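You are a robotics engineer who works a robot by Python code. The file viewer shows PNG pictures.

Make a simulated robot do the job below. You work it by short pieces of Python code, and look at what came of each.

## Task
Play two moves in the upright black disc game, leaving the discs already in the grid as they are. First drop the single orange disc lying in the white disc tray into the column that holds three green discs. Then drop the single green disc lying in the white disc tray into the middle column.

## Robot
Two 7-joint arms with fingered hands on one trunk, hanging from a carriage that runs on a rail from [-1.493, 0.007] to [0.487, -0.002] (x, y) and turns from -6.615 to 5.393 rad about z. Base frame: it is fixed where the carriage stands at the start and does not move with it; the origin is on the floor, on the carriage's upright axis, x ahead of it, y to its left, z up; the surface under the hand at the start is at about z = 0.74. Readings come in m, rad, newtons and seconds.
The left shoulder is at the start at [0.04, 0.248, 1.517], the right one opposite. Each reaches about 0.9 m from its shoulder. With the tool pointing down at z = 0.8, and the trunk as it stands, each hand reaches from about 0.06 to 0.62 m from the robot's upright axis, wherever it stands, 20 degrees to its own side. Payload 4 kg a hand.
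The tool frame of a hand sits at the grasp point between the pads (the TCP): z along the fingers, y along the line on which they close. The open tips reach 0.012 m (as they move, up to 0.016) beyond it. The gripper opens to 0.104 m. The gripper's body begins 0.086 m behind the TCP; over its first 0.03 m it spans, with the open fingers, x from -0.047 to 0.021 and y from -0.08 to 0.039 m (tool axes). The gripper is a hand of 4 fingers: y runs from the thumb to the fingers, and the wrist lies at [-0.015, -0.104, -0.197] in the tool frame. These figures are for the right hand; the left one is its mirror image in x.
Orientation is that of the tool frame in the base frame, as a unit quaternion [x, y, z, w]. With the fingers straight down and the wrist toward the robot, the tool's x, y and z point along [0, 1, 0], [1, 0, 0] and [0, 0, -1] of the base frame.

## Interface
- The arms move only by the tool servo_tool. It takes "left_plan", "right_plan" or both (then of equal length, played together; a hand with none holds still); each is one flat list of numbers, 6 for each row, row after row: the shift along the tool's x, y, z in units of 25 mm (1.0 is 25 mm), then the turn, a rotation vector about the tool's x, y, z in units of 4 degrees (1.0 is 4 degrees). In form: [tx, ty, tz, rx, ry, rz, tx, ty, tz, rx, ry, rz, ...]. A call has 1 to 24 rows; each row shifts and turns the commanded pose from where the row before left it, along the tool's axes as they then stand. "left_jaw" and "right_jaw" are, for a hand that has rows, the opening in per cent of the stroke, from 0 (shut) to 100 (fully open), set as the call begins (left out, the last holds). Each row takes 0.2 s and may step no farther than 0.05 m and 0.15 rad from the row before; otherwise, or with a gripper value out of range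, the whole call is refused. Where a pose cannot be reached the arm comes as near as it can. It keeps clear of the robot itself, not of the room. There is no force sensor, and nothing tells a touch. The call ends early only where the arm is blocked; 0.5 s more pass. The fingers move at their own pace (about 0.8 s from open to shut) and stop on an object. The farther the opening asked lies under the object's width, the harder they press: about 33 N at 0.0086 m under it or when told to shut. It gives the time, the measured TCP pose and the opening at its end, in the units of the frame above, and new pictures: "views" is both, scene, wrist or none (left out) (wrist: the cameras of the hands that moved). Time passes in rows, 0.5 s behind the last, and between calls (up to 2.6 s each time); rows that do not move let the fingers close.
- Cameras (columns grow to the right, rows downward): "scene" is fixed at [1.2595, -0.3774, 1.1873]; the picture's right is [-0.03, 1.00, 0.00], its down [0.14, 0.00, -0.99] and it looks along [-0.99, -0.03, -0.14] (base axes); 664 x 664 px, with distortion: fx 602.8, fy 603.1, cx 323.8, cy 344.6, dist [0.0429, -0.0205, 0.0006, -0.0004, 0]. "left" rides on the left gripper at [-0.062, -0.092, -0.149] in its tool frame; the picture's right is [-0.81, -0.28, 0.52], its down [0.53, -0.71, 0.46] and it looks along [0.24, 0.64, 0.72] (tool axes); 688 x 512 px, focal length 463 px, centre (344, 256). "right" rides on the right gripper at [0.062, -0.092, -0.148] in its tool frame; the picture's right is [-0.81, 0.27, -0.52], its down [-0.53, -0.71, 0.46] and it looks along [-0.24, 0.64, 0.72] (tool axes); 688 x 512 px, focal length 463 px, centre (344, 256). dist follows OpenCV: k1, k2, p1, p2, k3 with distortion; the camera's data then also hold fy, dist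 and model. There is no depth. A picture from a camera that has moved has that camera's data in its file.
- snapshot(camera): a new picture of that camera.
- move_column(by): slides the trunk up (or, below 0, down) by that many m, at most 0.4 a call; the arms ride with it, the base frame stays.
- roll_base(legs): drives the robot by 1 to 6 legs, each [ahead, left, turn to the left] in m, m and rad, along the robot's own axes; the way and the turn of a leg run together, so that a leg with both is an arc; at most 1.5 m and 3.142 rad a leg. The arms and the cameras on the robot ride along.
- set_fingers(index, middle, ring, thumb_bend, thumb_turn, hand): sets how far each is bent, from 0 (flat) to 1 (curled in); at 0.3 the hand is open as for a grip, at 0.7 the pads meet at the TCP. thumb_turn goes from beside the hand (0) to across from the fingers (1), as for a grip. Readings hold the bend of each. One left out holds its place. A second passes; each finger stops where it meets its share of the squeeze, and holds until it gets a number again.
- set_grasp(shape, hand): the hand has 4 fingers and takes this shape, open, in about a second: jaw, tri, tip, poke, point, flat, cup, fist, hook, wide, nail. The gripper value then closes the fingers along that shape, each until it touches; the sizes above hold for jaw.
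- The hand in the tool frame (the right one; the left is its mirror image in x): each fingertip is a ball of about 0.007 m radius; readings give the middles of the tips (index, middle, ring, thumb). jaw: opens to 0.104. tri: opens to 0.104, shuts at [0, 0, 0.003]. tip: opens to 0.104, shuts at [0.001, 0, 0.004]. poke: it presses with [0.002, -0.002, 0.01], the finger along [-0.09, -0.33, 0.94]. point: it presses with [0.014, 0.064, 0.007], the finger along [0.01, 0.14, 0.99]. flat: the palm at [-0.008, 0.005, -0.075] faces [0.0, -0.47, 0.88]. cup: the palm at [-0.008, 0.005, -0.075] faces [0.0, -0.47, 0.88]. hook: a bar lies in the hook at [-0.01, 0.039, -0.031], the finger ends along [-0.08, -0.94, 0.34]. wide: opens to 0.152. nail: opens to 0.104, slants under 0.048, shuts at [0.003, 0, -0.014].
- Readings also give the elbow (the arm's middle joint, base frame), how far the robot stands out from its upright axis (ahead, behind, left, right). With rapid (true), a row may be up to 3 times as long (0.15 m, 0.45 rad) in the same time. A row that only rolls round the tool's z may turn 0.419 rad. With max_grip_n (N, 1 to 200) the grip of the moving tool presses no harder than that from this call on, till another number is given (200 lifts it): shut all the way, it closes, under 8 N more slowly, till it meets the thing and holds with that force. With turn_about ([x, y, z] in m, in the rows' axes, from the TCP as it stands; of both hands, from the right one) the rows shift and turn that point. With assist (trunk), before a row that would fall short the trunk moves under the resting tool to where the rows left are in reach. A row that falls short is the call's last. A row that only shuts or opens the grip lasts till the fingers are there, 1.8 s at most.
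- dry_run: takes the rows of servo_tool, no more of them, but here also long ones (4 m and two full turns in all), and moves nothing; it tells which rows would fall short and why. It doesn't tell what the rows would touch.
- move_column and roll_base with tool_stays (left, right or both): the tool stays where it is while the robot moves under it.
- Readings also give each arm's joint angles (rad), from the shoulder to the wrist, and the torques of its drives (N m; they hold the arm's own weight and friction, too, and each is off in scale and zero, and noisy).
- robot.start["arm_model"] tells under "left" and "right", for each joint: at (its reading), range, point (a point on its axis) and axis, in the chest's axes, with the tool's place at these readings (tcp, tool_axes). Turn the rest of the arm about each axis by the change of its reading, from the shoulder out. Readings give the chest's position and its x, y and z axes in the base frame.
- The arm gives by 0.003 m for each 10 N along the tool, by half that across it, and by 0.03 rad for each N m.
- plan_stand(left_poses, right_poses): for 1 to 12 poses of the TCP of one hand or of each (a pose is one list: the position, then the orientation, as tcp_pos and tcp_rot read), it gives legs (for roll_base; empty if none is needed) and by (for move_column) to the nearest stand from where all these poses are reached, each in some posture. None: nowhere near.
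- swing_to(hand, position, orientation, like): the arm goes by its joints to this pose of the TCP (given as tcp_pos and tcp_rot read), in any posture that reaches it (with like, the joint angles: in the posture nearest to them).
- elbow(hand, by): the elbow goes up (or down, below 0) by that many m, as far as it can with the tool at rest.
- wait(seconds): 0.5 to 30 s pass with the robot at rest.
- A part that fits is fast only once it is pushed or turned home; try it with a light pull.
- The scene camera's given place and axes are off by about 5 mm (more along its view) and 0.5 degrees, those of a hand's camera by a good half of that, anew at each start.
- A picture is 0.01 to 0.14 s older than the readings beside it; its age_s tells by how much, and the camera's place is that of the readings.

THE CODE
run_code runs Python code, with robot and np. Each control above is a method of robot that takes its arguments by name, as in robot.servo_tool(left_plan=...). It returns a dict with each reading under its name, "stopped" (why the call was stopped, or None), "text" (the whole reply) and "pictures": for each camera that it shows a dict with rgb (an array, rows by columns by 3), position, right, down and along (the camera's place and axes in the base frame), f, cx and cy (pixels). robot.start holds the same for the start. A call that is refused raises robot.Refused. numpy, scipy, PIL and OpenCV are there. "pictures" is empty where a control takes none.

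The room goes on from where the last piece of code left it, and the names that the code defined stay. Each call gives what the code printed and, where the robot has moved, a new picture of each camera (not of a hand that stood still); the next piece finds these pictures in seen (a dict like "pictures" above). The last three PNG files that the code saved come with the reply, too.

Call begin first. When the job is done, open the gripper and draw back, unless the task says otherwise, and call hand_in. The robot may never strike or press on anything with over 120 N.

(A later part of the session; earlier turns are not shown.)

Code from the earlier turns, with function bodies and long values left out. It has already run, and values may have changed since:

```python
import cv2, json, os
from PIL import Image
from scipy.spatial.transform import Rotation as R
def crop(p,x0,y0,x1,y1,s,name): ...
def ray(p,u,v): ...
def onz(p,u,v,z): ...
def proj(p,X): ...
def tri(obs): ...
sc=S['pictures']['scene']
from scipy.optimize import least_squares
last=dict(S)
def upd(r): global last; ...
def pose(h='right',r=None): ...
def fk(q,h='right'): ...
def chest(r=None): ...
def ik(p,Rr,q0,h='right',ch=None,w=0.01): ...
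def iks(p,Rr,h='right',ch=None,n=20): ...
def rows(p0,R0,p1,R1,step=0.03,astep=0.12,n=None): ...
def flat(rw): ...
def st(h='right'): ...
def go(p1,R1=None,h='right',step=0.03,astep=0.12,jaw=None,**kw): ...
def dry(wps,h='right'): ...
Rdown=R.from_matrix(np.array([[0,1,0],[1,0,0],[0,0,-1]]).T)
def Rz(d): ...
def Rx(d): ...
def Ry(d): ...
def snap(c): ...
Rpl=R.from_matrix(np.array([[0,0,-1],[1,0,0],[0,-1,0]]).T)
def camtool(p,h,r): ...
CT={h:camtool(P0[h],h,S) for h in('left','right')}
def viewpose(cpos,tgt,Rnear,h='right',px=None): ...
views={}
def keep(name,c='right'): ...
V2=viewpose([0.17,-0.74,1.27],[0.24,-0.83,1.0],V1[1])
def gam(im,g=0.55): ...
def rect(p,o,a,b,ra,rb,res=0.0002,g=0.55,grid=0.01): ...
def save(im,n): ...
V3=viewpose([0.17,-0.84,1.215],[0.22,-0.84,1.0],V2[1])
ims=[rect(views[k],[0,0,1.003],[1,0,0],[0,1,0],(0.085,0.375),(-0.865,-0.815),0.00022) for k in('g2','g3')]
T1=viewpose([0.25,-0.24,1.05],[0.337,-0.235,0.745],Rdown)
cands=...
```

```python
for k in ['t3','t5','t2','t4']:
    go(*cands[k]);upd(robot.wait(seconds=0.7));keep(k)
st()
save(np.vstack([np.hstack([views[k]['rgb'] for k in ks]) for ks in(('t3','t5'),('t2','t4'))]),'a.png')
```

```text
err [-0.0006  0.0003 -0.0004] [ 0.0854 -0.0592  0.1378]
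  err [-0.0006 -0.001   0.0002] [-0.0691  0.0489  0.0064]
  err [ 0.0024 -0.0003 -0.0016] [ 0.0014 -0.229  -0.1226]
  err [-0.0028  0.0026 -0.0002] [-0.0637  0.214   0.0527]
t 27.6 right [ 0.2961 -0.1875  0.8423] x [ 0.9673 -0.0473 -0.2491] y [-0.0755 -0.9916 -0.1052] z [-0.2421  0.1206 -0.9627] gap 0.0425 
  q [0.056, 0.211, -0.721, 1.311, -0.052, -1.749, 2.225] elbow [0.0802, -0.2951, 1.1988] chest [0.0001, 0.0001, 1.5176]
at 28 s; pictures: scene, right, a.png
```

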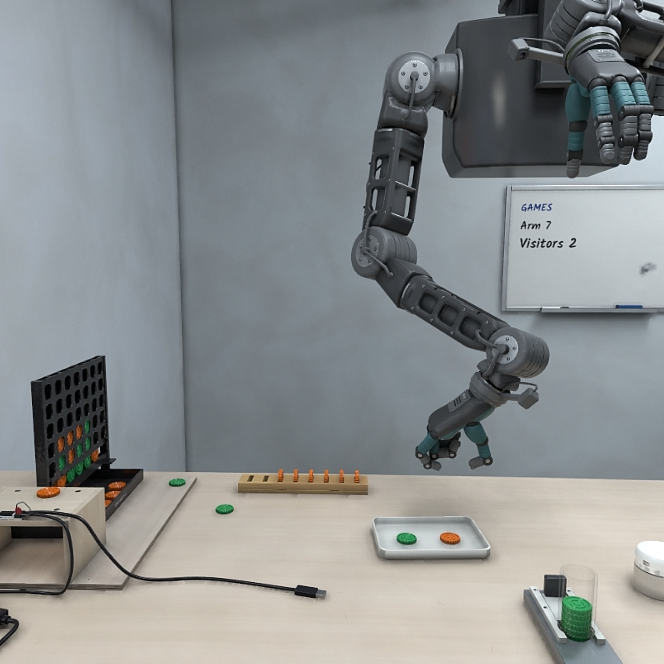

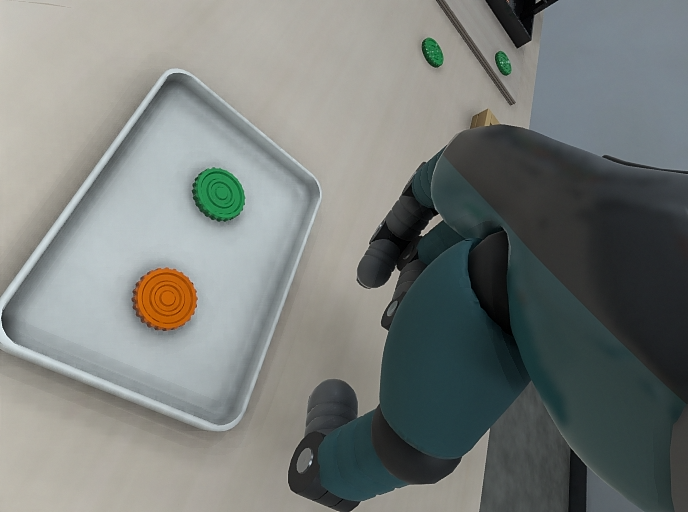

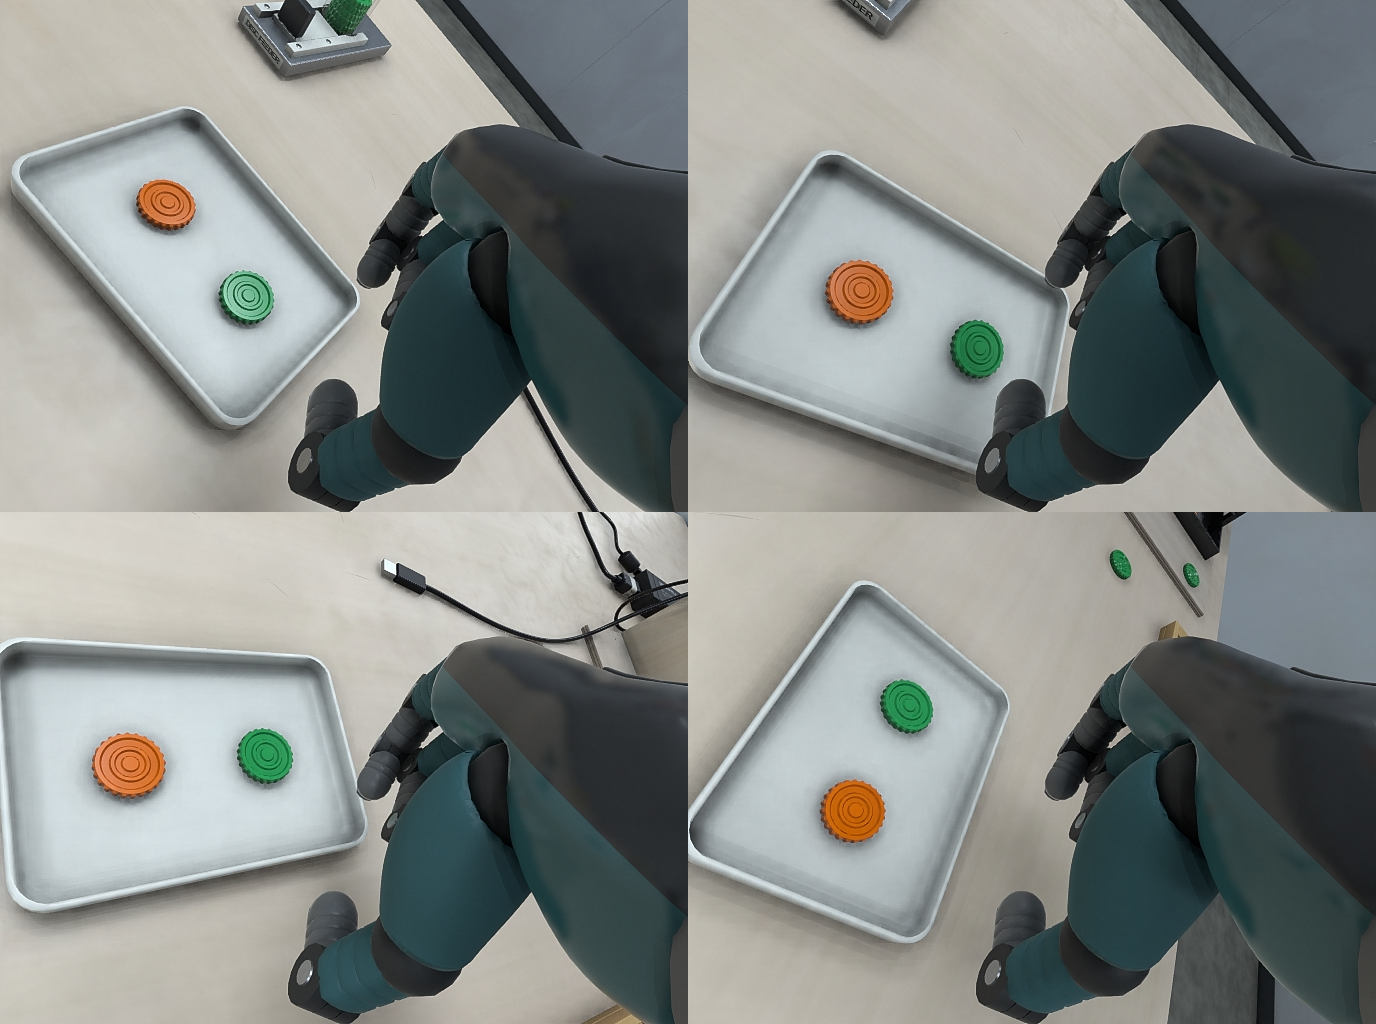

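```python
obsO={'t1':(144.5,221),'t3':(167,202),'t5':(173.5,290),'t2':(130.5,251),'t4':(168,298)}
obsG={'t1':(245,275.5),'t3':(249,295),'t5':(291,349),'t2':(266.5,244),'t4':(220.5,193)}
for ob in(obsO,obsG):
    print(tri([(views[k],*ob[k]) for k in ob]))
XO=tri([(views[k],*obsO[k]) for k in obsO])[0];XG=tri([(views[k],*obsG[k]) for k in obsG])[0]
save(np.vstack([np.hstack([rect(views[k],X,[1,0,0],[0,1,0],(-0.022,0.022),(-0.022,0.022),0.00015,g=1) for k in obsO]) for X in (XO,XG)]),'a.png')
for k in views:
    print(k,camtool(views[k],'right',views[k]['reading'])[0])
```

```text
(array([ 0.339 , -0.1994,  0.7497]), [array([1.5032, 0.2792]), array([3.0234, 0.795 ]), array([ 1.6686, -2.4514]), array([1.6838, 2.1183]), array([-0.0454,  6.5582])])
(array([ 0.3439, -0.2705,  0.748 ]), [array([ 1.3193, -0.443 ]), array([1.0438, 1.5433]), array([ 1.0694, -2.8591]), array([1.6634, 0.2882]), array([0.1706, 5.388 ])])
g1 [ 0.0614 -0.094  -0.1476]
g2 [ 0.062  -0.0936 -0.1477]
g3 [ 0.0623 -0.0926 -0.1469]
t1 [ 0.062  -0.0925 -0.1471]
t3 [ 0.0611 -0.092  -0.1488]
t5 [ 0.0625 -0.0923 -0.1474]
t2 [ 0.0622 -0.0946 -0.1485]
t4 [ 0.0632 -0.0911 -0.1493]
at 28 s; pictures: a.png
```

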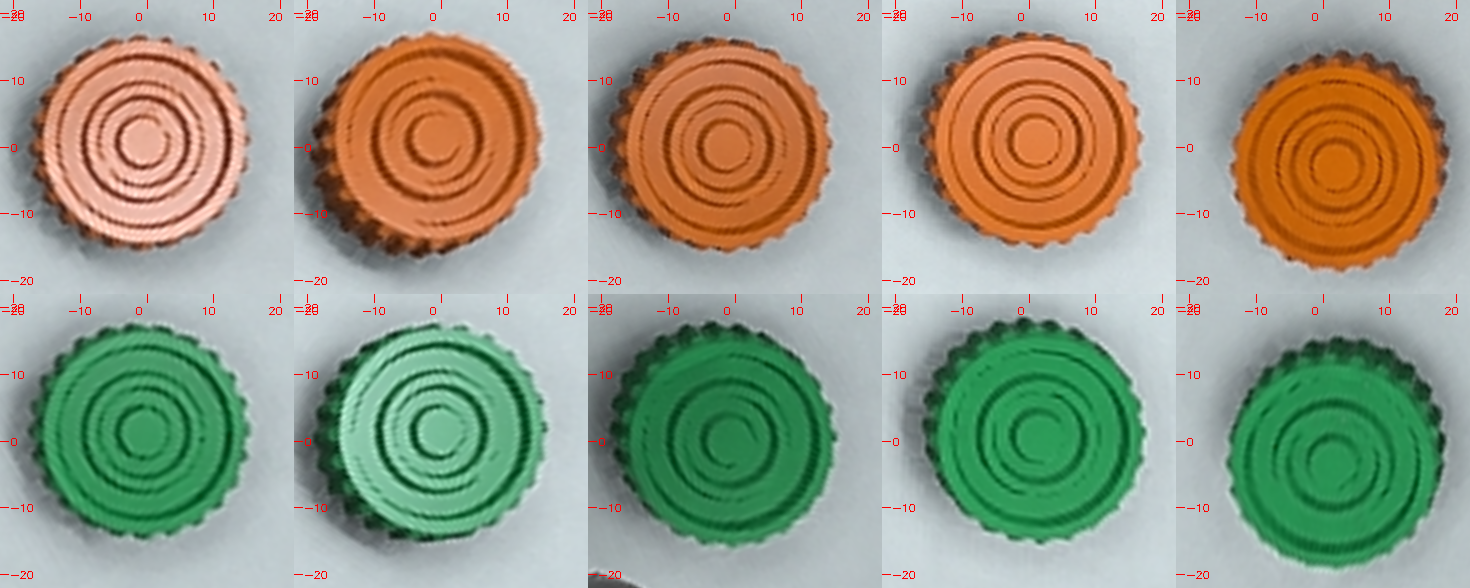

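```python
for k in views:
    r=views[k]['reading'];cp,cR=chest(r);a,b,_=fk(np.array(r['right_joint angles']))
    Rw=R.from_matrix(cR)*b;pw=cR@a+cp
    p=views[k];Rc=np.array([p['right'],p['down'],p['along']]).T
    ct=camtool(p,'right',r)
    print(k,'cam in fk',Rw.inv().apply(p['position']-pw),'tcp-fk',np.array(r['right_tcp_pos'])-pw,'rot',np.degrees((ct[1]*CT['right'][1].inv()).as_rotvec()),r['chest position'],r['robot x, y, heading'])
def corr(p,c):
    Rc=np.array([p['right'],p['down'],p['along']]).T
    q=dict(p);q['position']=np.array(p['position'])+Rc@c[:3];Rn=Rc@R.from_rotvec(c[3:6]).as_matrix()
    q['right'],q['down'],q['along']=Rn.T;return q
def f(x):
    c=x[:6];O=np.r_[x[6:8],x[10]];G=np.r_[x[8:10],x[10]];e=[]
    for k in obsO:
        p=corr(views[k],c);e+=[proj(p,O)[0]-obsO[k],proj(p,G)[0]-obsG[k]]
    return np.r_[np.concatenate(e),c[:3]/0.003,c[3:]/0.005]
s=least_squares(f,np.r_[np.zeros(6),XO[:2],XG[:2],.749],x_scale=0.001);print(s.x,s.fun)
```

```text
g1 cam in fk [ 0.0624 -0.0933 -0.1484] tcp-fk [ 0.0007  0.0009 -0.0007] rot [-0.0135 -0.2286 -0.077 ] [0.0002, -0.0008, 1.5137] [0.0026, -0.0031, -0.002]
g2 cam in fk [ 0.0619 -0.0927 -0.1473] tcp-fk [ 0.0006  0.0001 -0.0009] rot [ 0.1307 -0.2194  0.0883] [-0.0005, 0.0005, 1.5157] [0.0027, -0.0031, -0.002]
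g3 cam in fk [ 0.0632 -0.0915 -0.1466] tcp-fk [ 0.0005  0.0008 -0.0008] rot [-0.0714 -0.1249  0.0656] [-0.0002, -0.0005, 1.5174] [0.0027, -0.0031, -0.002]
t1 cam in fk [ 0.062  -0.0911 -0.1487] tcp-fk [0.0017 0.     0.0011] rot [ 0.0098 -0.1502  0.0704] [-0.0014, -0.0001, 1.5173] [0.0027, -0.0031, -0.002]
t3 cam in fk [ 0.0616 -0.0922 -0.1505] tcp-fk [-0.0003  0.0005  0.0018] rot [ 0.0995 -0.2438 -0.0452] [-0.0005, -0.0002, 1.5151] [0.0027, -0.0031, -0.002]
t5 cam in fk [ 0.0617 -0.0926 -0.1484] tcp-fk [-0.0006 -0.0004  0.0008] rot [ 0.0058 -0.3276  0.1057] [-0.0005, -0.0002, 1.5151] [0.0027, -0.0031, -0.002]
t2 cam in fk [ 0.0624 -0.0927 -0.1479] tcp-fk [ 0.0012 -0.0008 -0.0009] rot [-0.0466 -0.1764 -0.1124] [0.0001, 0.0001, 1.5171] [0.0027, -0.0031, -0.002]
t4 cam in fk [ 0.0618 -0.091  -0.1472] tcp-fk [-0.002   0.0003 -0.0017] rot [-0.0479 -0.2249 -0.0052] [0.0001, 0.0001, 1.5176] [0.0027, -0.0031, -0.002]
[ 0.0027  0.0001  0.0037 -0.0012 -0.0016 -0.0047  0.3382 -0.2023  0.3428 -0.2717  0.7521] [-0.5627  0.6716 -0.8979 -0.3081 -0.0767  0.665  -1.7484  0.6479  0.3737 -0.5516  0.7761 -1.3129  0.883   0.2167  1.5967 -1.6119 -1.2352  0.9005
  0.7496  0.7324  0.8867  0.0261  1.2431 -0.2422 -0.3285 -0.9486]
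at 28 s; pictures: none, as the robot has not moved
```

```python
CC=s.x[:6].copy();XO=np.r_[s.x[6:8],s.x[10]];XG=np.r_[s.x[8:10],s.x[10]]
save(np.hstack([rect(corr(views[k],CC),[0,0,0.757],[1,0,0],[0,1,0],(0.26,0.41),(-0.34,-0.13),0.0004,g=1,grid=0.02) for k in ('t1','t3','t4')]),'a.png')
Rg=Rz(-45)*Rdown
go([XO[0],XO[1],0.80],Rg)
def hold(jaw,n=4,h='right',**kw):
    return upd(robot.servo_tool(**{h+'_plan':[0.]*6*n,h+'_jaw':jaw},**kw))
def keep(name,c='right'):
    r=robot.snapshot(camera=c);p=dict(r['pictures'][c]);p['reading']=dict(last);p['snap']={k:v for k,v in r.items() if k!='pictures'};views[name]=p;return p
ims=[]
for j in (0,15,30,42):
    hold(j);v=keep('j%d'%j)
    print(j,last['right_finger_gap'],last['right_fingertips'],last['right_tcp_pos'],v['snap'].get('right_tcp_pos'),v['position'])
    im=cv2.resize(gam(v['rgb'])[220:460,270:430],None,fx=2.5,fy=2.5,interpolation=cv2.INTER_CUBIC);ims.append(im)
save(np.hstack(ims),'b.png')
```

```text
err [ 0.0008 -0.0026  0.0016] [-0.1497  0.062   0.0282]
0 0.0 [[0.0058, 0.0028, -0.0138], [-0.0096, -0.0038, -0.0513], [-0.0251, -0.0072, -0.0602], [0.0016, -0.0061, -0.0143]] [0.3389, -0.2049, 0.8017] None [ 0.3188 -0.0956  0.9489]
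15 0.016 [[0.0031, 0.0152, -0.0138], [-0.0081, -0.003, -0.0466], [-0.0247, -0.0075, -0.0559], [0.0024, -0.0158, -0.0151]] [0.3389, -0.2049, 0.8017] None [ 0.3188 -0.0956  0.9489]
30 0.0305 [[0.001, 0.0232, -0.0135], [-0.0081, -0.003, -0.0466], [-0.0247, -0.0075, -0.0559], [0.0023, -0.0233, -0.0156]] [0.3389, -0.2049, 0.8016] None [ 0.3188 -0.0956  0.9489]
42 0.0426 [[0.0015, 0.0287, -0.0126], [-0.0081, -0.003, -0.0466], [-0.0247, -0.0075, -0.0559], [0.0011, -0.0285, -0.0149]] [0.3389, -0.2049, 0.8017] None [ 0.3188 -0.0956  0.9489]
at 37 s; pictures: scene, right, a.png, b.png
```

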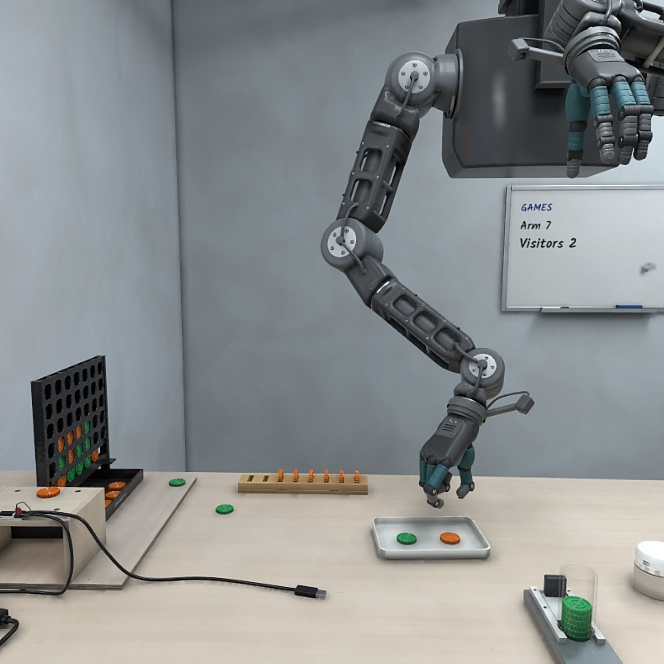

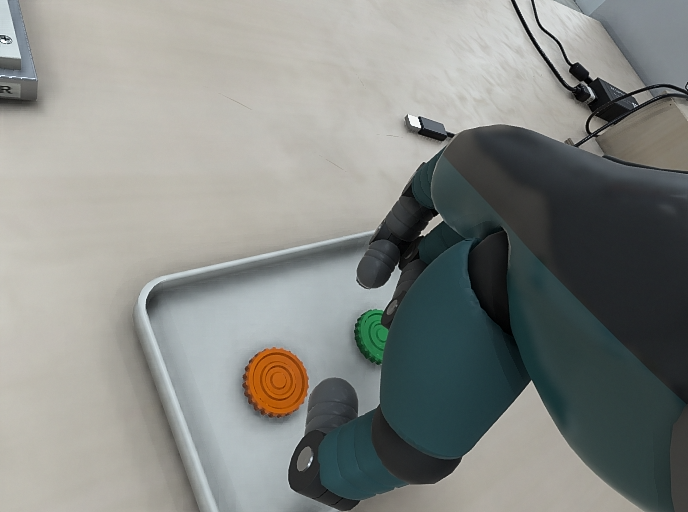

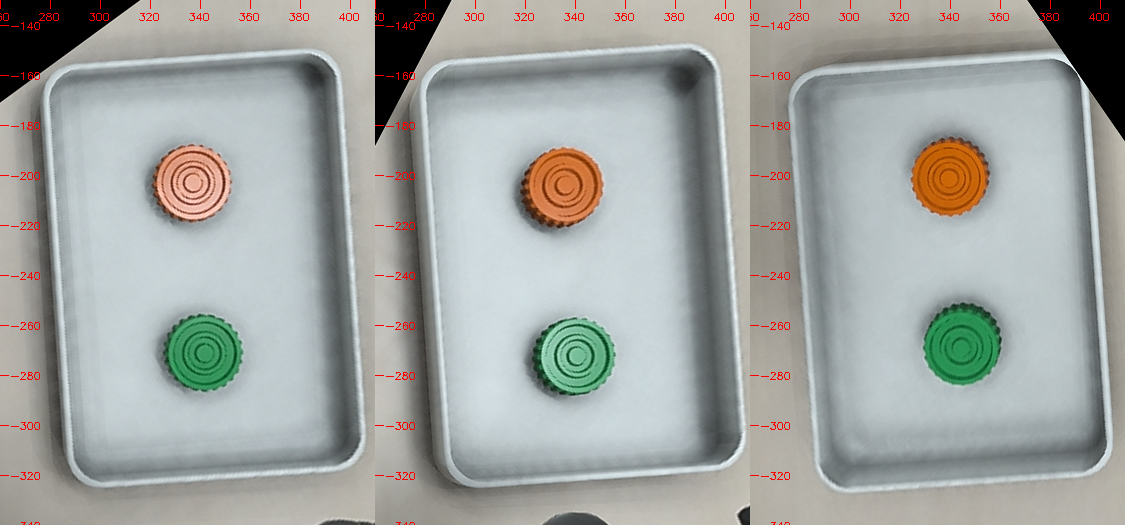

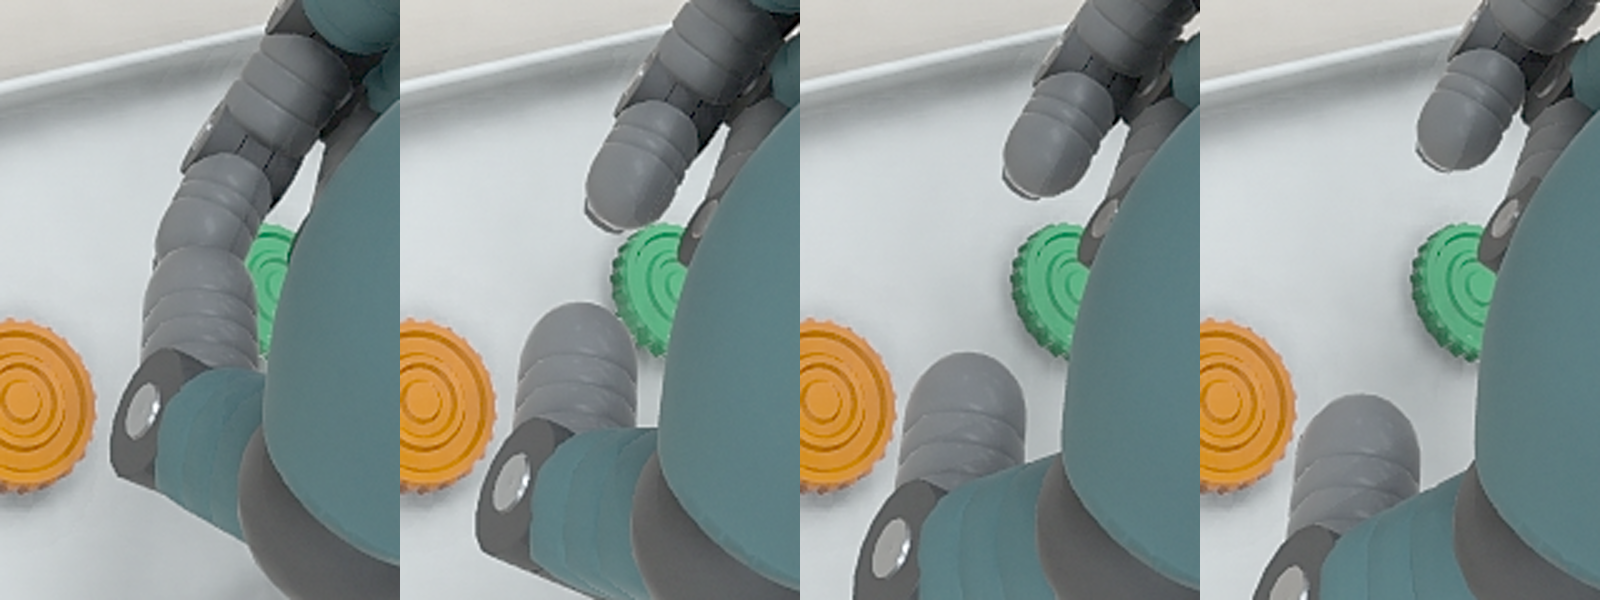

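```python
cts=[camtool(views[k],'right',views[k]['reading']) for k in views if k[0] in 'gt' or k=='j0']
ct=np.mean([c[0] for c in cts],0);cR=R.concatenate([c[1] for c in cts]).mean();CT['right']=(ct,cR)
print(ct,cR.as_matrix().T)
def toolcam(c=np.zeros(6),rgb=None,h='right'):
    m=CT[h][1].as_matrix()
    return corr(dict(position=CT[h][0],right=m[:,0],down=m[:,1],along=m[:,2],f=463.1,cx=344.,cy=256.,rgb=rgb),c)
ims=[]
for j in (15,30,42):
    v=views['j%d'%j];ft=np.array(v['reading']['right_fingertips'])[[0,3]]
    sft=5
    im=cv2.resize(gam(v['rgb'])[240:430,305:400],None,fx=sft,fy=sft,interpolation=cv2.INTER_CUBIC)
    for c,col in((np.zeros(6),(255,0,0)),(CC,(0,0,255))):
        tc=toolcam(c);uv=proj(tc,ft);print(j,uv.ravel())
        for a,X in zip(uv,ft):
            rr=463*0.0073/np.linalg.norm(X-tc['position'])
            cv2.circle(im,(int((a[0]-305+.5)*sft),int((a[1]-240+.5)*sft)),int(rr*sft),col,1)
    ims.append(im)
save(np.hstack(ims),'a.png')
```

```text
[ 0.0621 -0.0928 -0.1478] [[-0.81    0.2749 -0.518 ]
 [-0.5333 -0.7127  0.4557]
 [-0.2439  0.6454  0.7239]]
15 [364.5728 295.9205 346.2082 364.2829]
15 [358.6288 296.0603 338.633  366.0092]
30 [373.1986 283.6538 341.1431 383.3321]
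30 [367.6999 283.5689 333.0855 385.5666]
42 [374.1278 273.9104 338.6068 399.6246]
42 [368.8289 273.6293 330.2672 402.2896]
at 37 s; pictures: a.png
```

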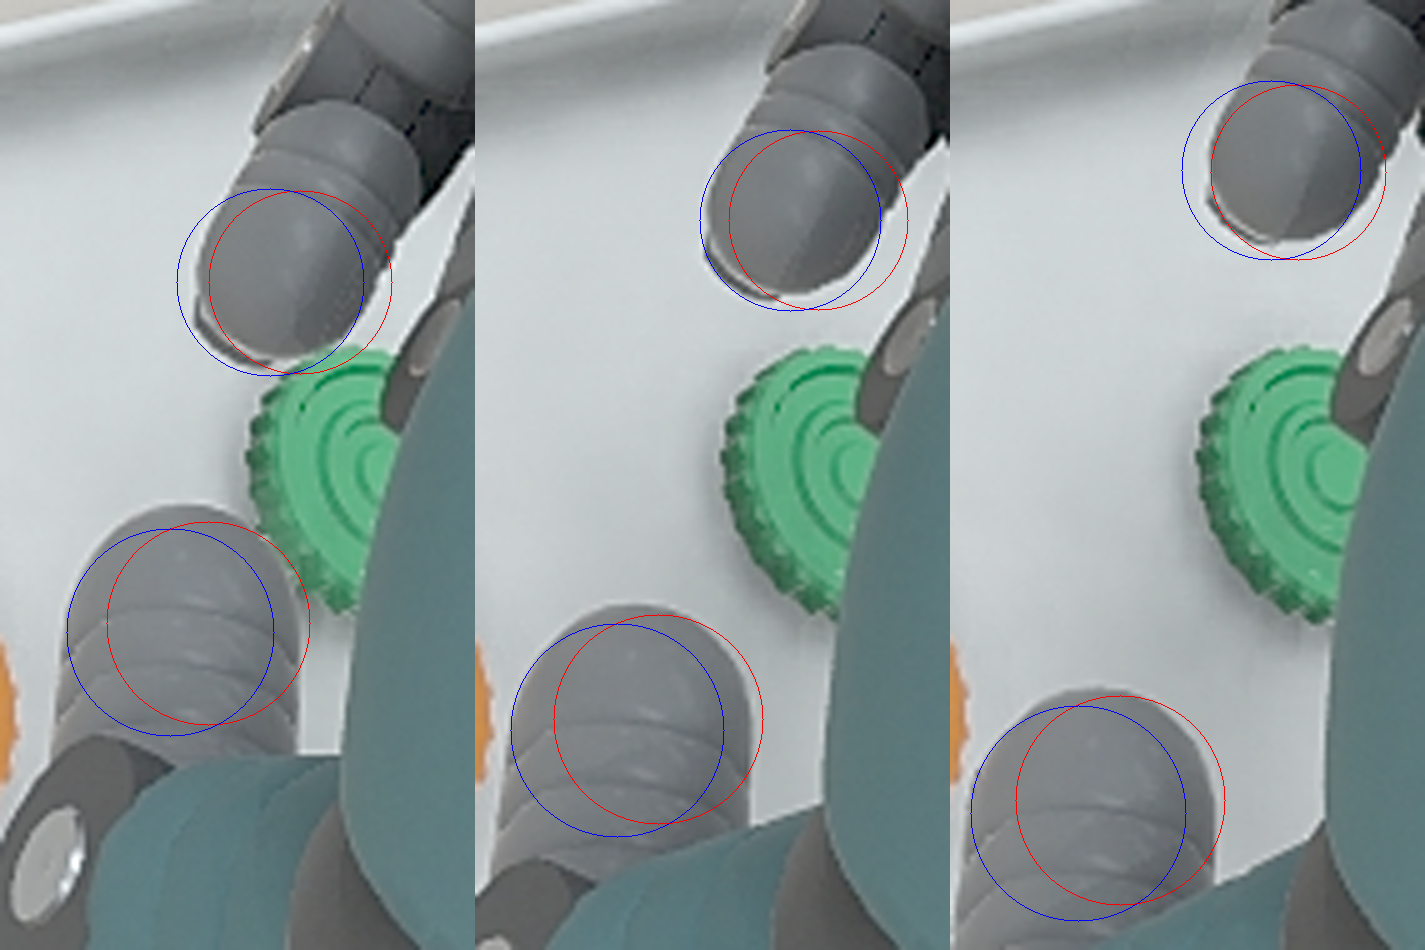

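```python
obsO['j42']=(278.5,380)
tipobs=[(np.array(views['j%d'%j]['reading']['right_fingertips'])[i],uv) for j,i,uv in[(15,0,(361.5,293.9)),(30,0,(368.1,281.5)),(42,0,(373.5,271.1)),(15,3,(341.3,362.5)),(30,3,(337.5,383.1)),(42,3,(335.5,399.9))]]
def basecam(k):
    # mean of the camera's own data and the TCP reading
    p=views[k];t,Rr=pose('right',p['reading']);ct,cR=CT['right']
    Rm=R.concatenate([Rr*cR,R.from_matrix(np.array([p['right'],p['down'],p['along']]).T)]).mean().as_matrix()
    q=dict(p);q['position']=(t+Rr.apply(ct)+p['position'])/2;q['right'],q['down'],q['along']=Rm.T;return q
def calib():
    global CC,XO,XG
    ks=list(obsO);B={k:basecam(k) for k in ks}
    def f(x):
        c=x[:6];O=np.r_[x[6:8],x[10]];G=np.r_[x[8:10],x[10]];e=[]
        for i,k in enumerate(ks):
            d=x[11+6*i:17+6*i];p=corr(B[k],c+d);e+=[(proj(p,O)[0]-obsO[k])/.5,d[:3]/.0006,d[3:]/.0015]
            if k in obsG:e+=[(proj(p,G)[0]-obsG[k])/.5]
        tc=toolcam(c)
        for X,uv in tipobs:e+=[(proj(tc,X)[0]-uv)/2.]
        return np.r_[np.concatenate(e),c[:3]/0.003,c[3:]/0.005]
    s=least_squares(f,np.r_[np.zeros(6),XO[:2],XG[:2],.749,np.zeros(6*len(ks))],x_scale=0.001)
    print(s.x[:11],'cost',s.cost,'sd',np.sqrt(np.diag(np.linalg.inv(s.jac.T@s.jac)))[:11]);print(s.x[11:].reshape(-1,6))
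    CC=s.x[:6].copy();XO=np.r_[s.x[6:8],s.x[10]];XG=np.r_[s.x[8:10],s.x[10]]
calib()
mid=np.array([0.0015,0,-0.014])
go(XO+[0,0,0.018]-Rg.apply(mid),Rg,step=0.01);upd(robot.wait(seconds=0.5));st()
v=keep('h1')
crop(v,240,240,440,440,4,'a.png')
```

```text
[ 0.0002  0.0012  0.0023  0.0013  0.0062 -0.0005  0.3382 -0.2018  0.3425 -0.2715  0.7513] cost 15.086109331212304 sd [0.0007 0.0008 0.0013 0.0042 0.0037 0.0039 0.0005 0.0005 0.0005 0.0005 0.0011]
[[-0.0005  0.0002  0.0001 -0.0004 -0.0009 -0.0003]
 [-0.0001  0.0003  0.0003 -0.0006  0.0002  0.0004]
 [ 0.0003 -0.0004  0.0002  0.0009  0.0006 -0.0002]
 [ 0.0003  0.0002 -0.0003  0.0003  0.0005 -0.0009]
 [ 0.0002 -0.0003 -0.0001  0.0001  0.0006  0.0009]
 [-0.0003  0.0001 -0.0001 -0.0002 -0.0004  0.0001]]
  err [ 0.0017  0.0002 -0.001 ] [ 0.0257 -0.3615 -0.3332]
t 38.6 right [ 0.3391 -0.2031  0.7546] x [0.7112 0.703  0.0048] y [ 0.703  -0.7112  0.0041] z [ 0.0063  0.0004 -1.    ] gap 0.0426 
  q [0.112, 0.319, -1.094, 1.068, -0.424, -1.079, 2.119] elbow [0.088, -0.3245, 1.2031] chest [0.0001, 0.0001, 1.5167]
at 39 s; pictures: scene, right, a.png
```

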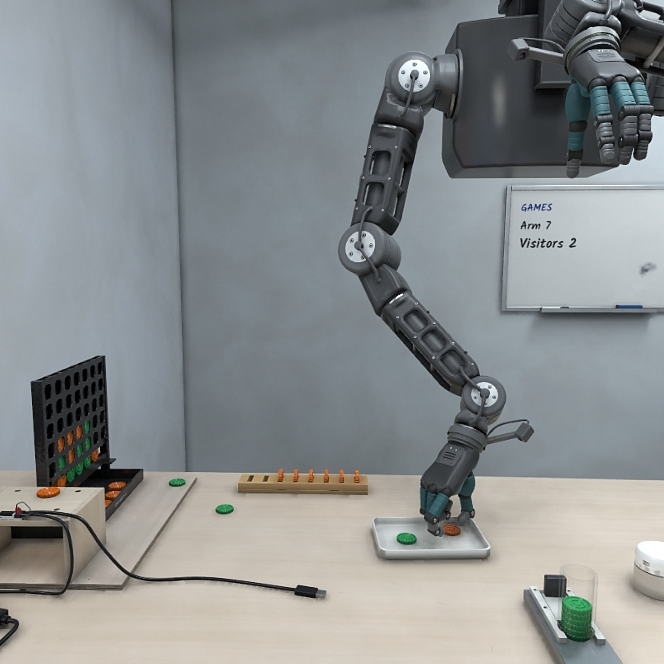

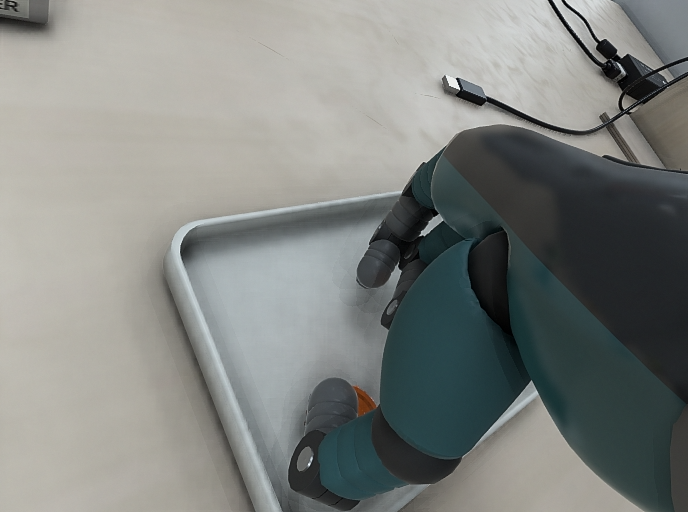

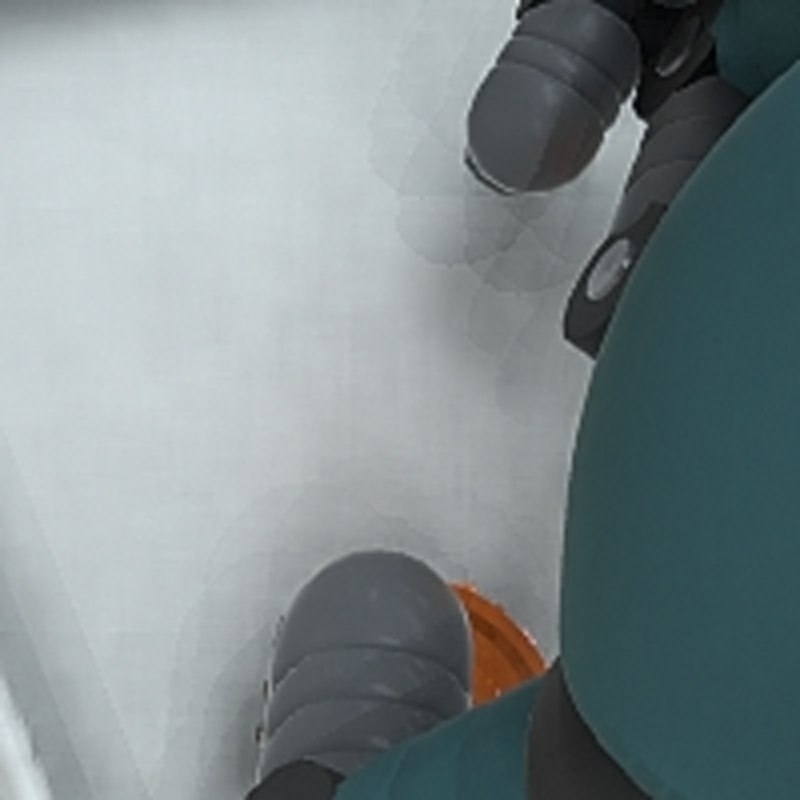

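```python
s1=seen['scene']
def rel(d,rv=(0,0,0),h='right',n=None,step=0.01,**kw):
    # world-frame relative move
    p0,R0=pose(h)
    rw=rows(p0,R0,p0+np.array(d),R.from_rotvec(np.radians(rv))*R0,step=step,n=n)
    return upd(robot.servo_tool(**{h+'_plan':flat(rw)},**kw))
print(last['right_fingertips'],last['right_bend'])
rel([0,0,0.06]);upd(robot.wait(seconds=0.7));st()
v=keep('h2');s2=snap('scene')
save(np.vstack([cv2.resize(p['rgb'][490:570,360:500],None,fx=6,fy=6,interpolation=cv2.INTER_CUBIC) for p in(sc,s1,s2)]),'a.png')
```

```text
[[0.0015, 0.0287, -0.0126], [-0.0081, -0.003, -0.0466], [-0.0247, -0.0075, -0.0559], [0.0011, -0.0285, -0.0149]] [0.63, 0.93, 0.95, 0.41, 1.0]
t 40.9 right [ 0.3371 -0.2024  0.8145] x [0.7112 0.703  0.0048] y [ 0.703  -0.7112  0.0041] z [ 0.0063  0.0004 -1.    ] gap 0.0426 
  q [0.068, 0.454, -1.072, 1.393, -0.363, -1.244, 2.026] elbow [0.0761, -0.3668, 1.2157] chest [0.0001, 0.0001, 1.5172]
at 41 s; pictures: scene, right, a.png
```

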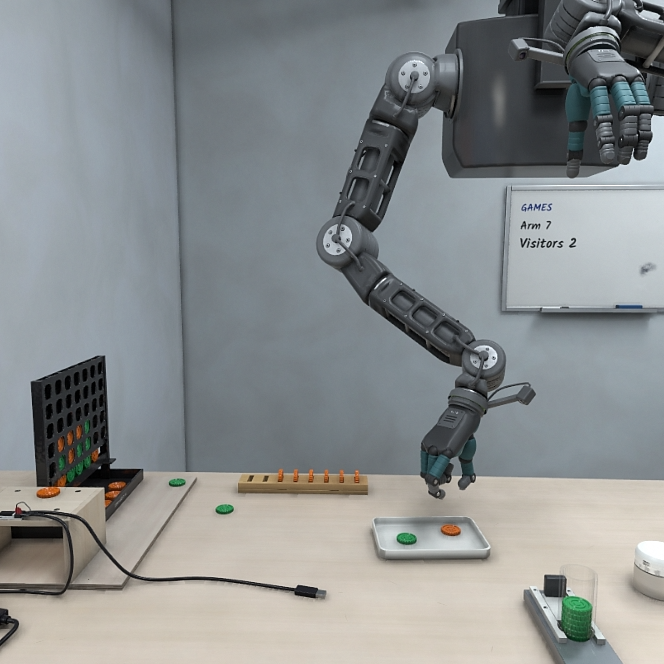

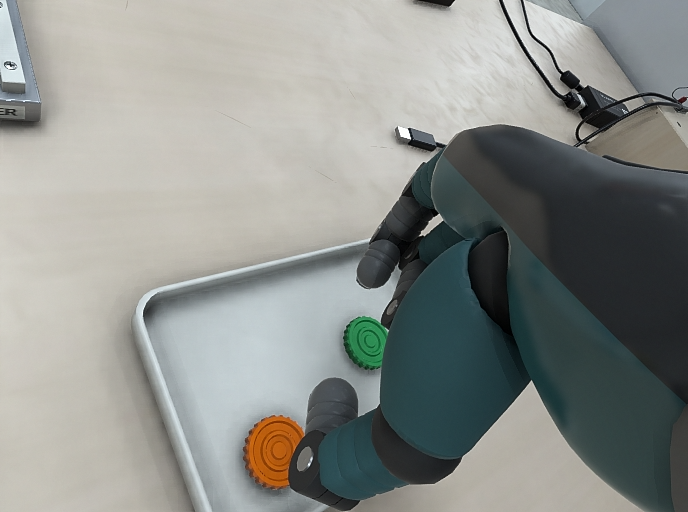

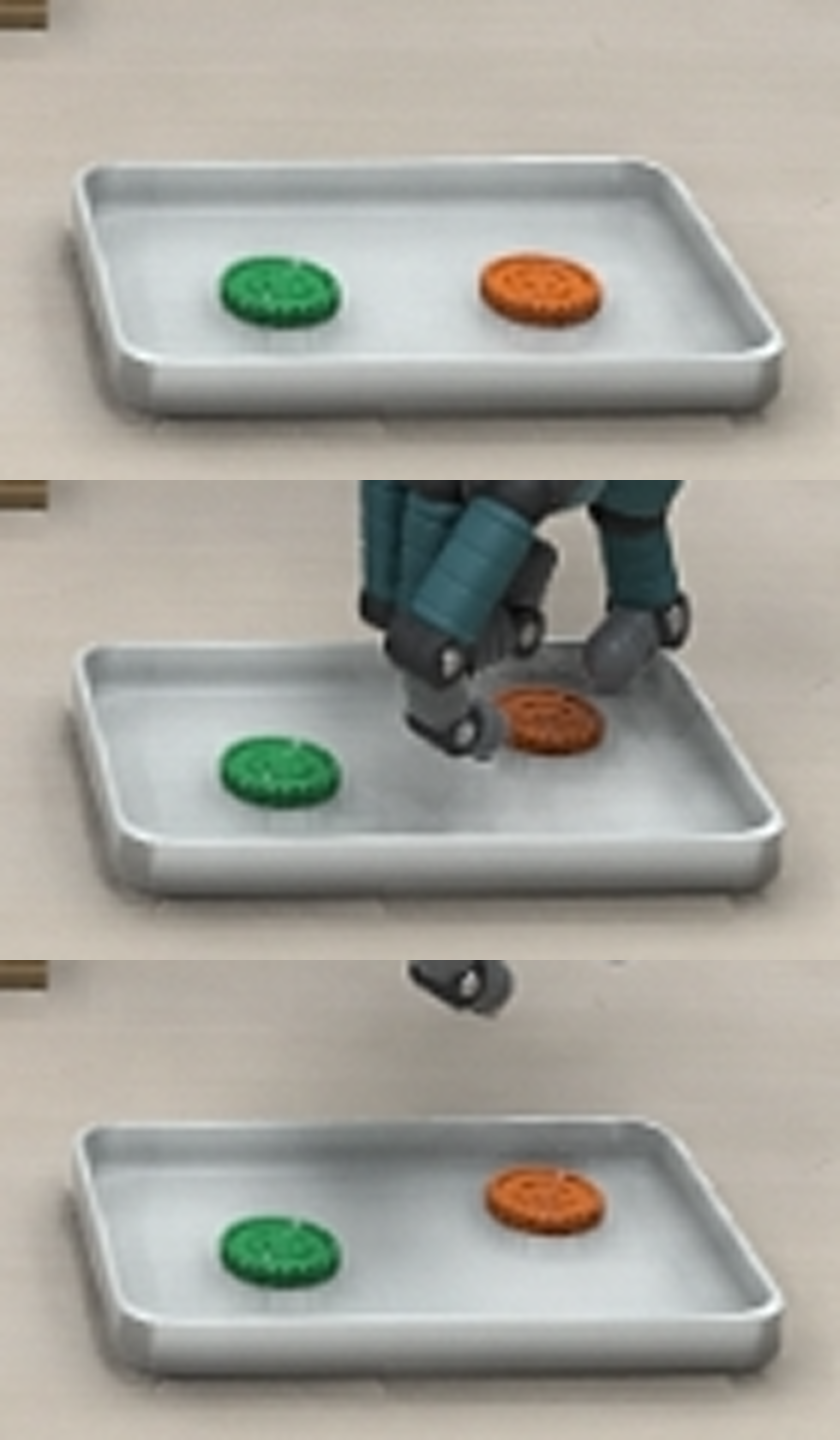

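```python
print(onz(corr(basecam('h2'),CC),279,451,XO[2]),onz(corr(basecam('h2'),CC),370,341.5,XO[2]),XG)
tgt=np.array([0.38,-0.22,1.03])
for nm,Rn in(('a',Rpl),('b',Rz(-90)*Rdown),('c',Rdown)):
    L=viewpose(tgt+[0,0.27,0],tgt,Rn,h='left',px=(520,256))
    print(nm,L[0],L[1].as_matrix().T.round(2).tolist());
    for o in iks(*L,h='left',n=8)[:2]:print('   ',o)
```

```text
[ 0.3082 -0.1946  0.7513] [ 0.342  -0.2707  0.7513] [ 0.3425 -0.2715  0.7513]
a [ 0.3857 -0.122   0.957 ] [[0.02, 0.06, -1.0], [0.86, -0.51, -0.02], [-0.51, -0.86, -0.06]]
b [ 0.4532 -0.122   1.032 ] [[1.0, 0.06, -0.03], [0.06, -0.51, 0.86], [0.03, -0.86, -0.51]]
    (np.float64(0.5669957358800393), array([ 0.6061,  0.1656, -1.2952,  0.7866, -0.1791,  1.015 ,  0.7898]), array([0.2321, 0.2727, 1.2549]))
    (np.float64(0.16077543262944838), array([ 1.0249,  0.0443, -2.4049,  0.7867, -2.0593, -1.1927, -2.7562]), array([0.3061, 0.2421, 1.329 ]))
c [ 0.4209 -0.122   0.9693] [[0.51, 0.06, -0.86], [0.76, -0.51, 0.41], [-0.41, -0.86, -0.3]]
at 41 s; pictures: none, as the robot has not moved
```

```python
upd(robot.set_grasp(shape='fist',hand='left'))
L1=viewpose(tgt+[0,0.285,0],tgt,Rz(-90)*Rdown,h='left',px=(520,256))
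print(dry([(L1[0]+[0,0.06,0.12],L1[1]),L1],h='left'))
go([0.337,-0.21,0.92],Rg);go(tgt+[0,0,-0.014],Rdown);st()
```

```text
every row is in reach
left fingertips at the last pose, as now bent (base frame): [[0.444, -0.057, 1.054], [0.459, -0.058, 1.051], [0.475, -0.049, 1.053], [0.431, -0.102, 1.061]]
  err [0.0012 0.0008 0.0016] [0.1059 0.0438 0.2838]
  err [-0.0007 -0.0005 -0.002 ] [-0.081   0.081   0.1621]
t 45.7 right [ 0.3793 -0.2205  1.014 ] x [-0.0028  1.     -0.0014] y [ 1.      0.0028 -0.0014] z [-0.0014 -0.0014 -1.    ] gap 0.0426 
  q [0.199, 1.026, -1.056, 2.121, 0.003, -1.035, 1.309] elbow [0.0912, -0.5118, 1.3318] chest [0.0009, -0.0, 1.5172]
at 46 s; pictures: scene, right, left
```

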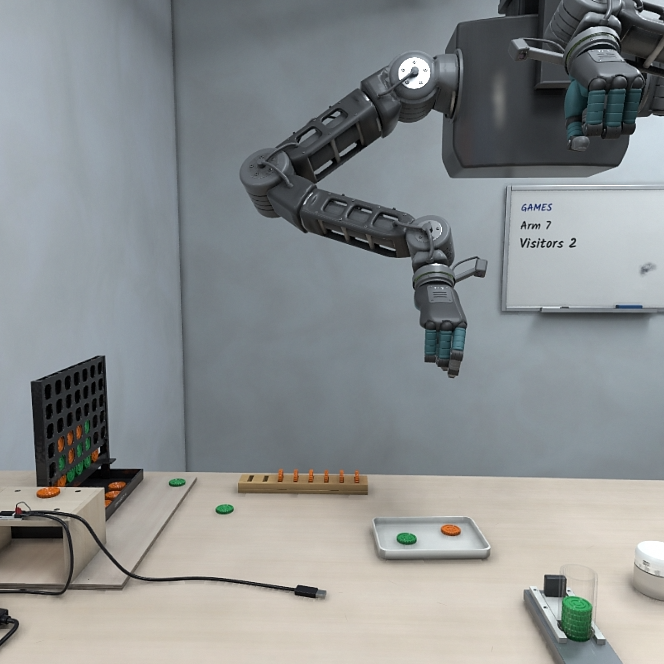

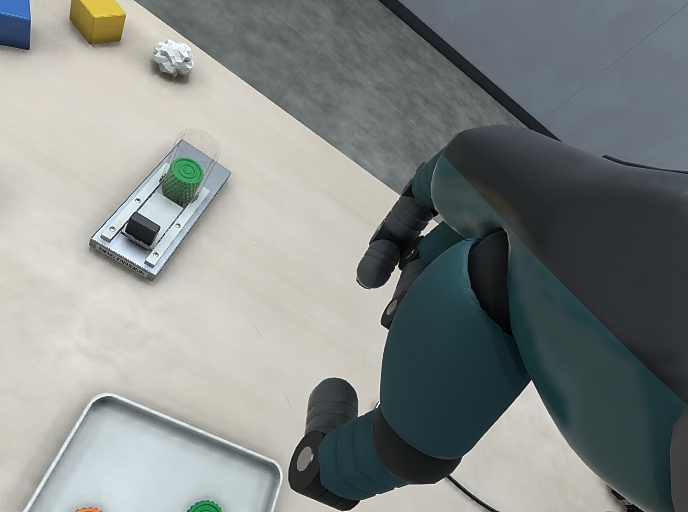

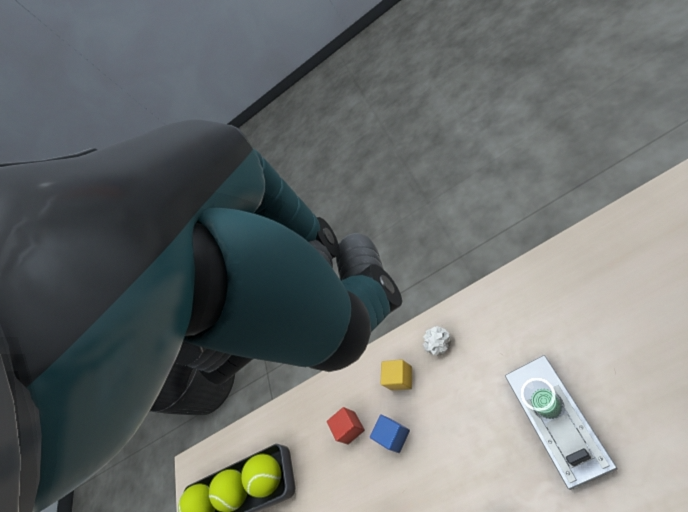

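```python
go(L1[0]+[0,0.06,0.12],L1[1],h='left');go(*L1,h='left');upd(robot.wait(seconds=0.7));st('left')
def side(name,res=0.00015,ry=(-0.075,0.075),rz=(-0.015,0.06)):
    v=keep(name,'left');t,Rr=pose();m=Rr.as_matrix()
    return rect(v,t+m[:,0]*0.0015,m[:,1],-m[:,2],ry,rz,res,g=0.7)
a=side('s42');print(last['right_fingertips'])
hold(31);b=side('s31');print(last['right_fingertips'],last['right_finger_gap'])
save(np.vstack([a,b]),'a.png')
```

```text
err [-0.0001  0.0004 -0.0008] [-0.0985 -0.2087 -0.3579]
  err [-0.0007  0.      0.001 ] [0.0499 0.3352 0.1208]
t 51.3 left [ 0.4522 -0.1067  1.0328] x [ 0.9972  0.0613 -0.0418] y [ 0.0672 -0.5071  0.8592] z [ 0.0314 -0.8597 -0.5098] gap 0.0001 
  q [0.613, 0.216, -1.321, 0.836, -0.145, 1.009, 0.791] elbow [0.23, 0.2898, 1.2556] chest [0.0008, 0.0002, 1.5165]
[[0.0015, 0.0287, -0.0126], [-0.0081, -0.003, -0.0466], [-0.0247, -0.0075, -0.0559], [0.0011, -0.0285, -0.0149]]
[[0.0025, 0.0229, -0.013], [-0.0078, -0.0046, -0.0472], [-0.0247, -0.0075, -0.0559], [0.0015, -0.0251, -0.0148]] 0.032
at 53 s; pictures: scene, right, left, a.png
```

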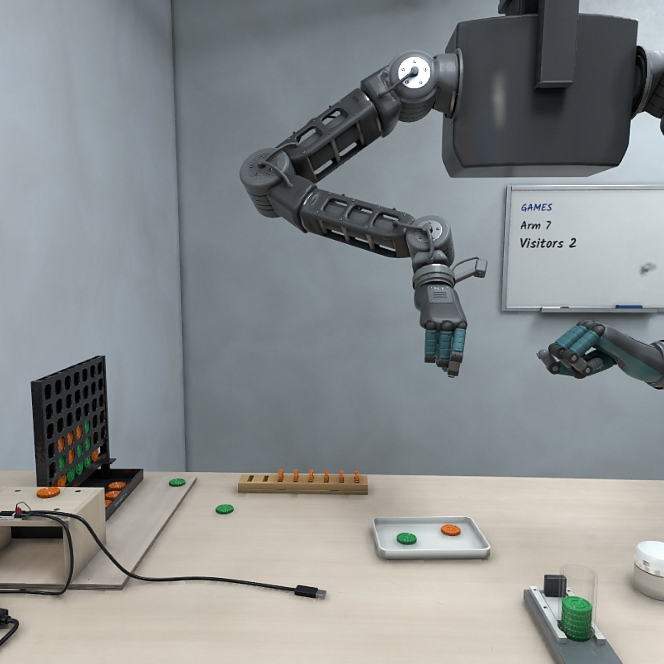

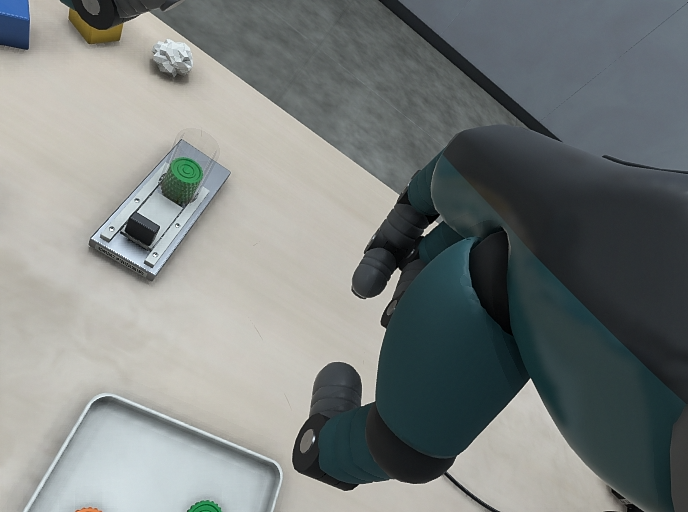

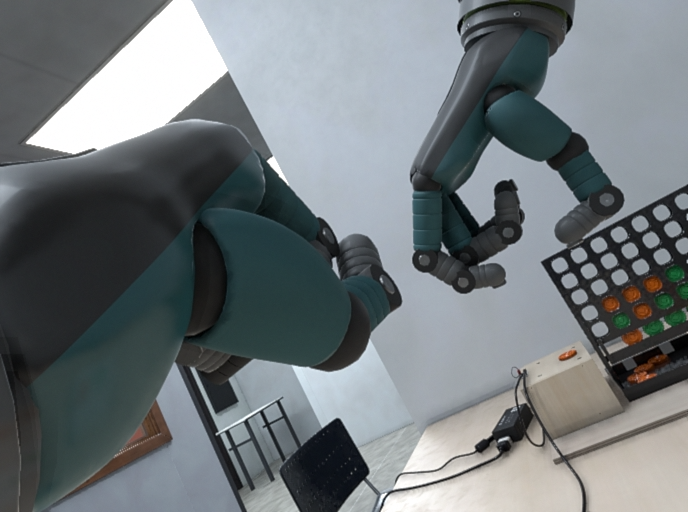

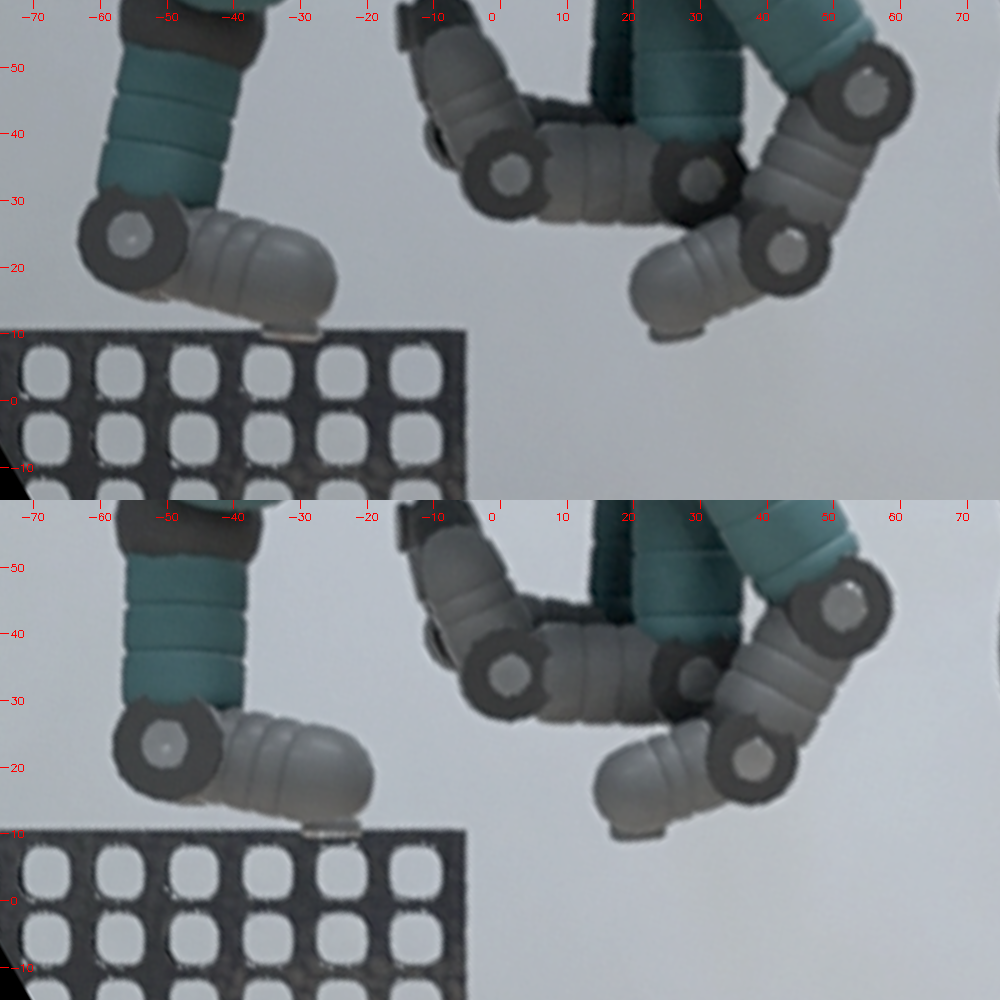

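```python
upd(robot.set_grasp(shape='tip',hand='right'));hold(41,n=5)
a=side('tip41',rz=(-0.02,0.04));print(last['right_fingertips'],last['right_finger_gap']);keep('rtip41')
hold(31);b=side('tip31',rz=(-0.02,0.04));print(last['right_fingertips'],last['right_finger_gap']);keep('rtip31')
upd(robot.set_grasp(shape='poke',hand='right'));c=side('poke',rz=(-0.02,0.04));print(last['right_fingertips'])
save(np.vstack([a,b,c]),'a.png');save(np.hstack([views['rtip41']['rgb'],views['rtip31']['rgb']]),'b.png')
```

```text
[[-0.0003, 0.027, 0.0038], [-0.0091, -0.0042, -0.0466], [-0.0253, -0.0065, -0.0546], [-0.0001, -0.0289, 0.0032]] 0.0416
[[0.0011, 0.0229, 0.0037], [-0.0091, -0.0042, -0.0466], [-0.0253, -0.0065, -0.0546], [0.0002, -0.024, 0.0025]] 0.0313
[[0.0022, 0.0059, 0.0043], [-0.0091, -0.0028, -0.0428], [-0.0256, -0.0079, -0.0499], [0.0098, 0.0019, -0.0391]]
at 59 s; pictures: scene, right, a.png, b.png
```

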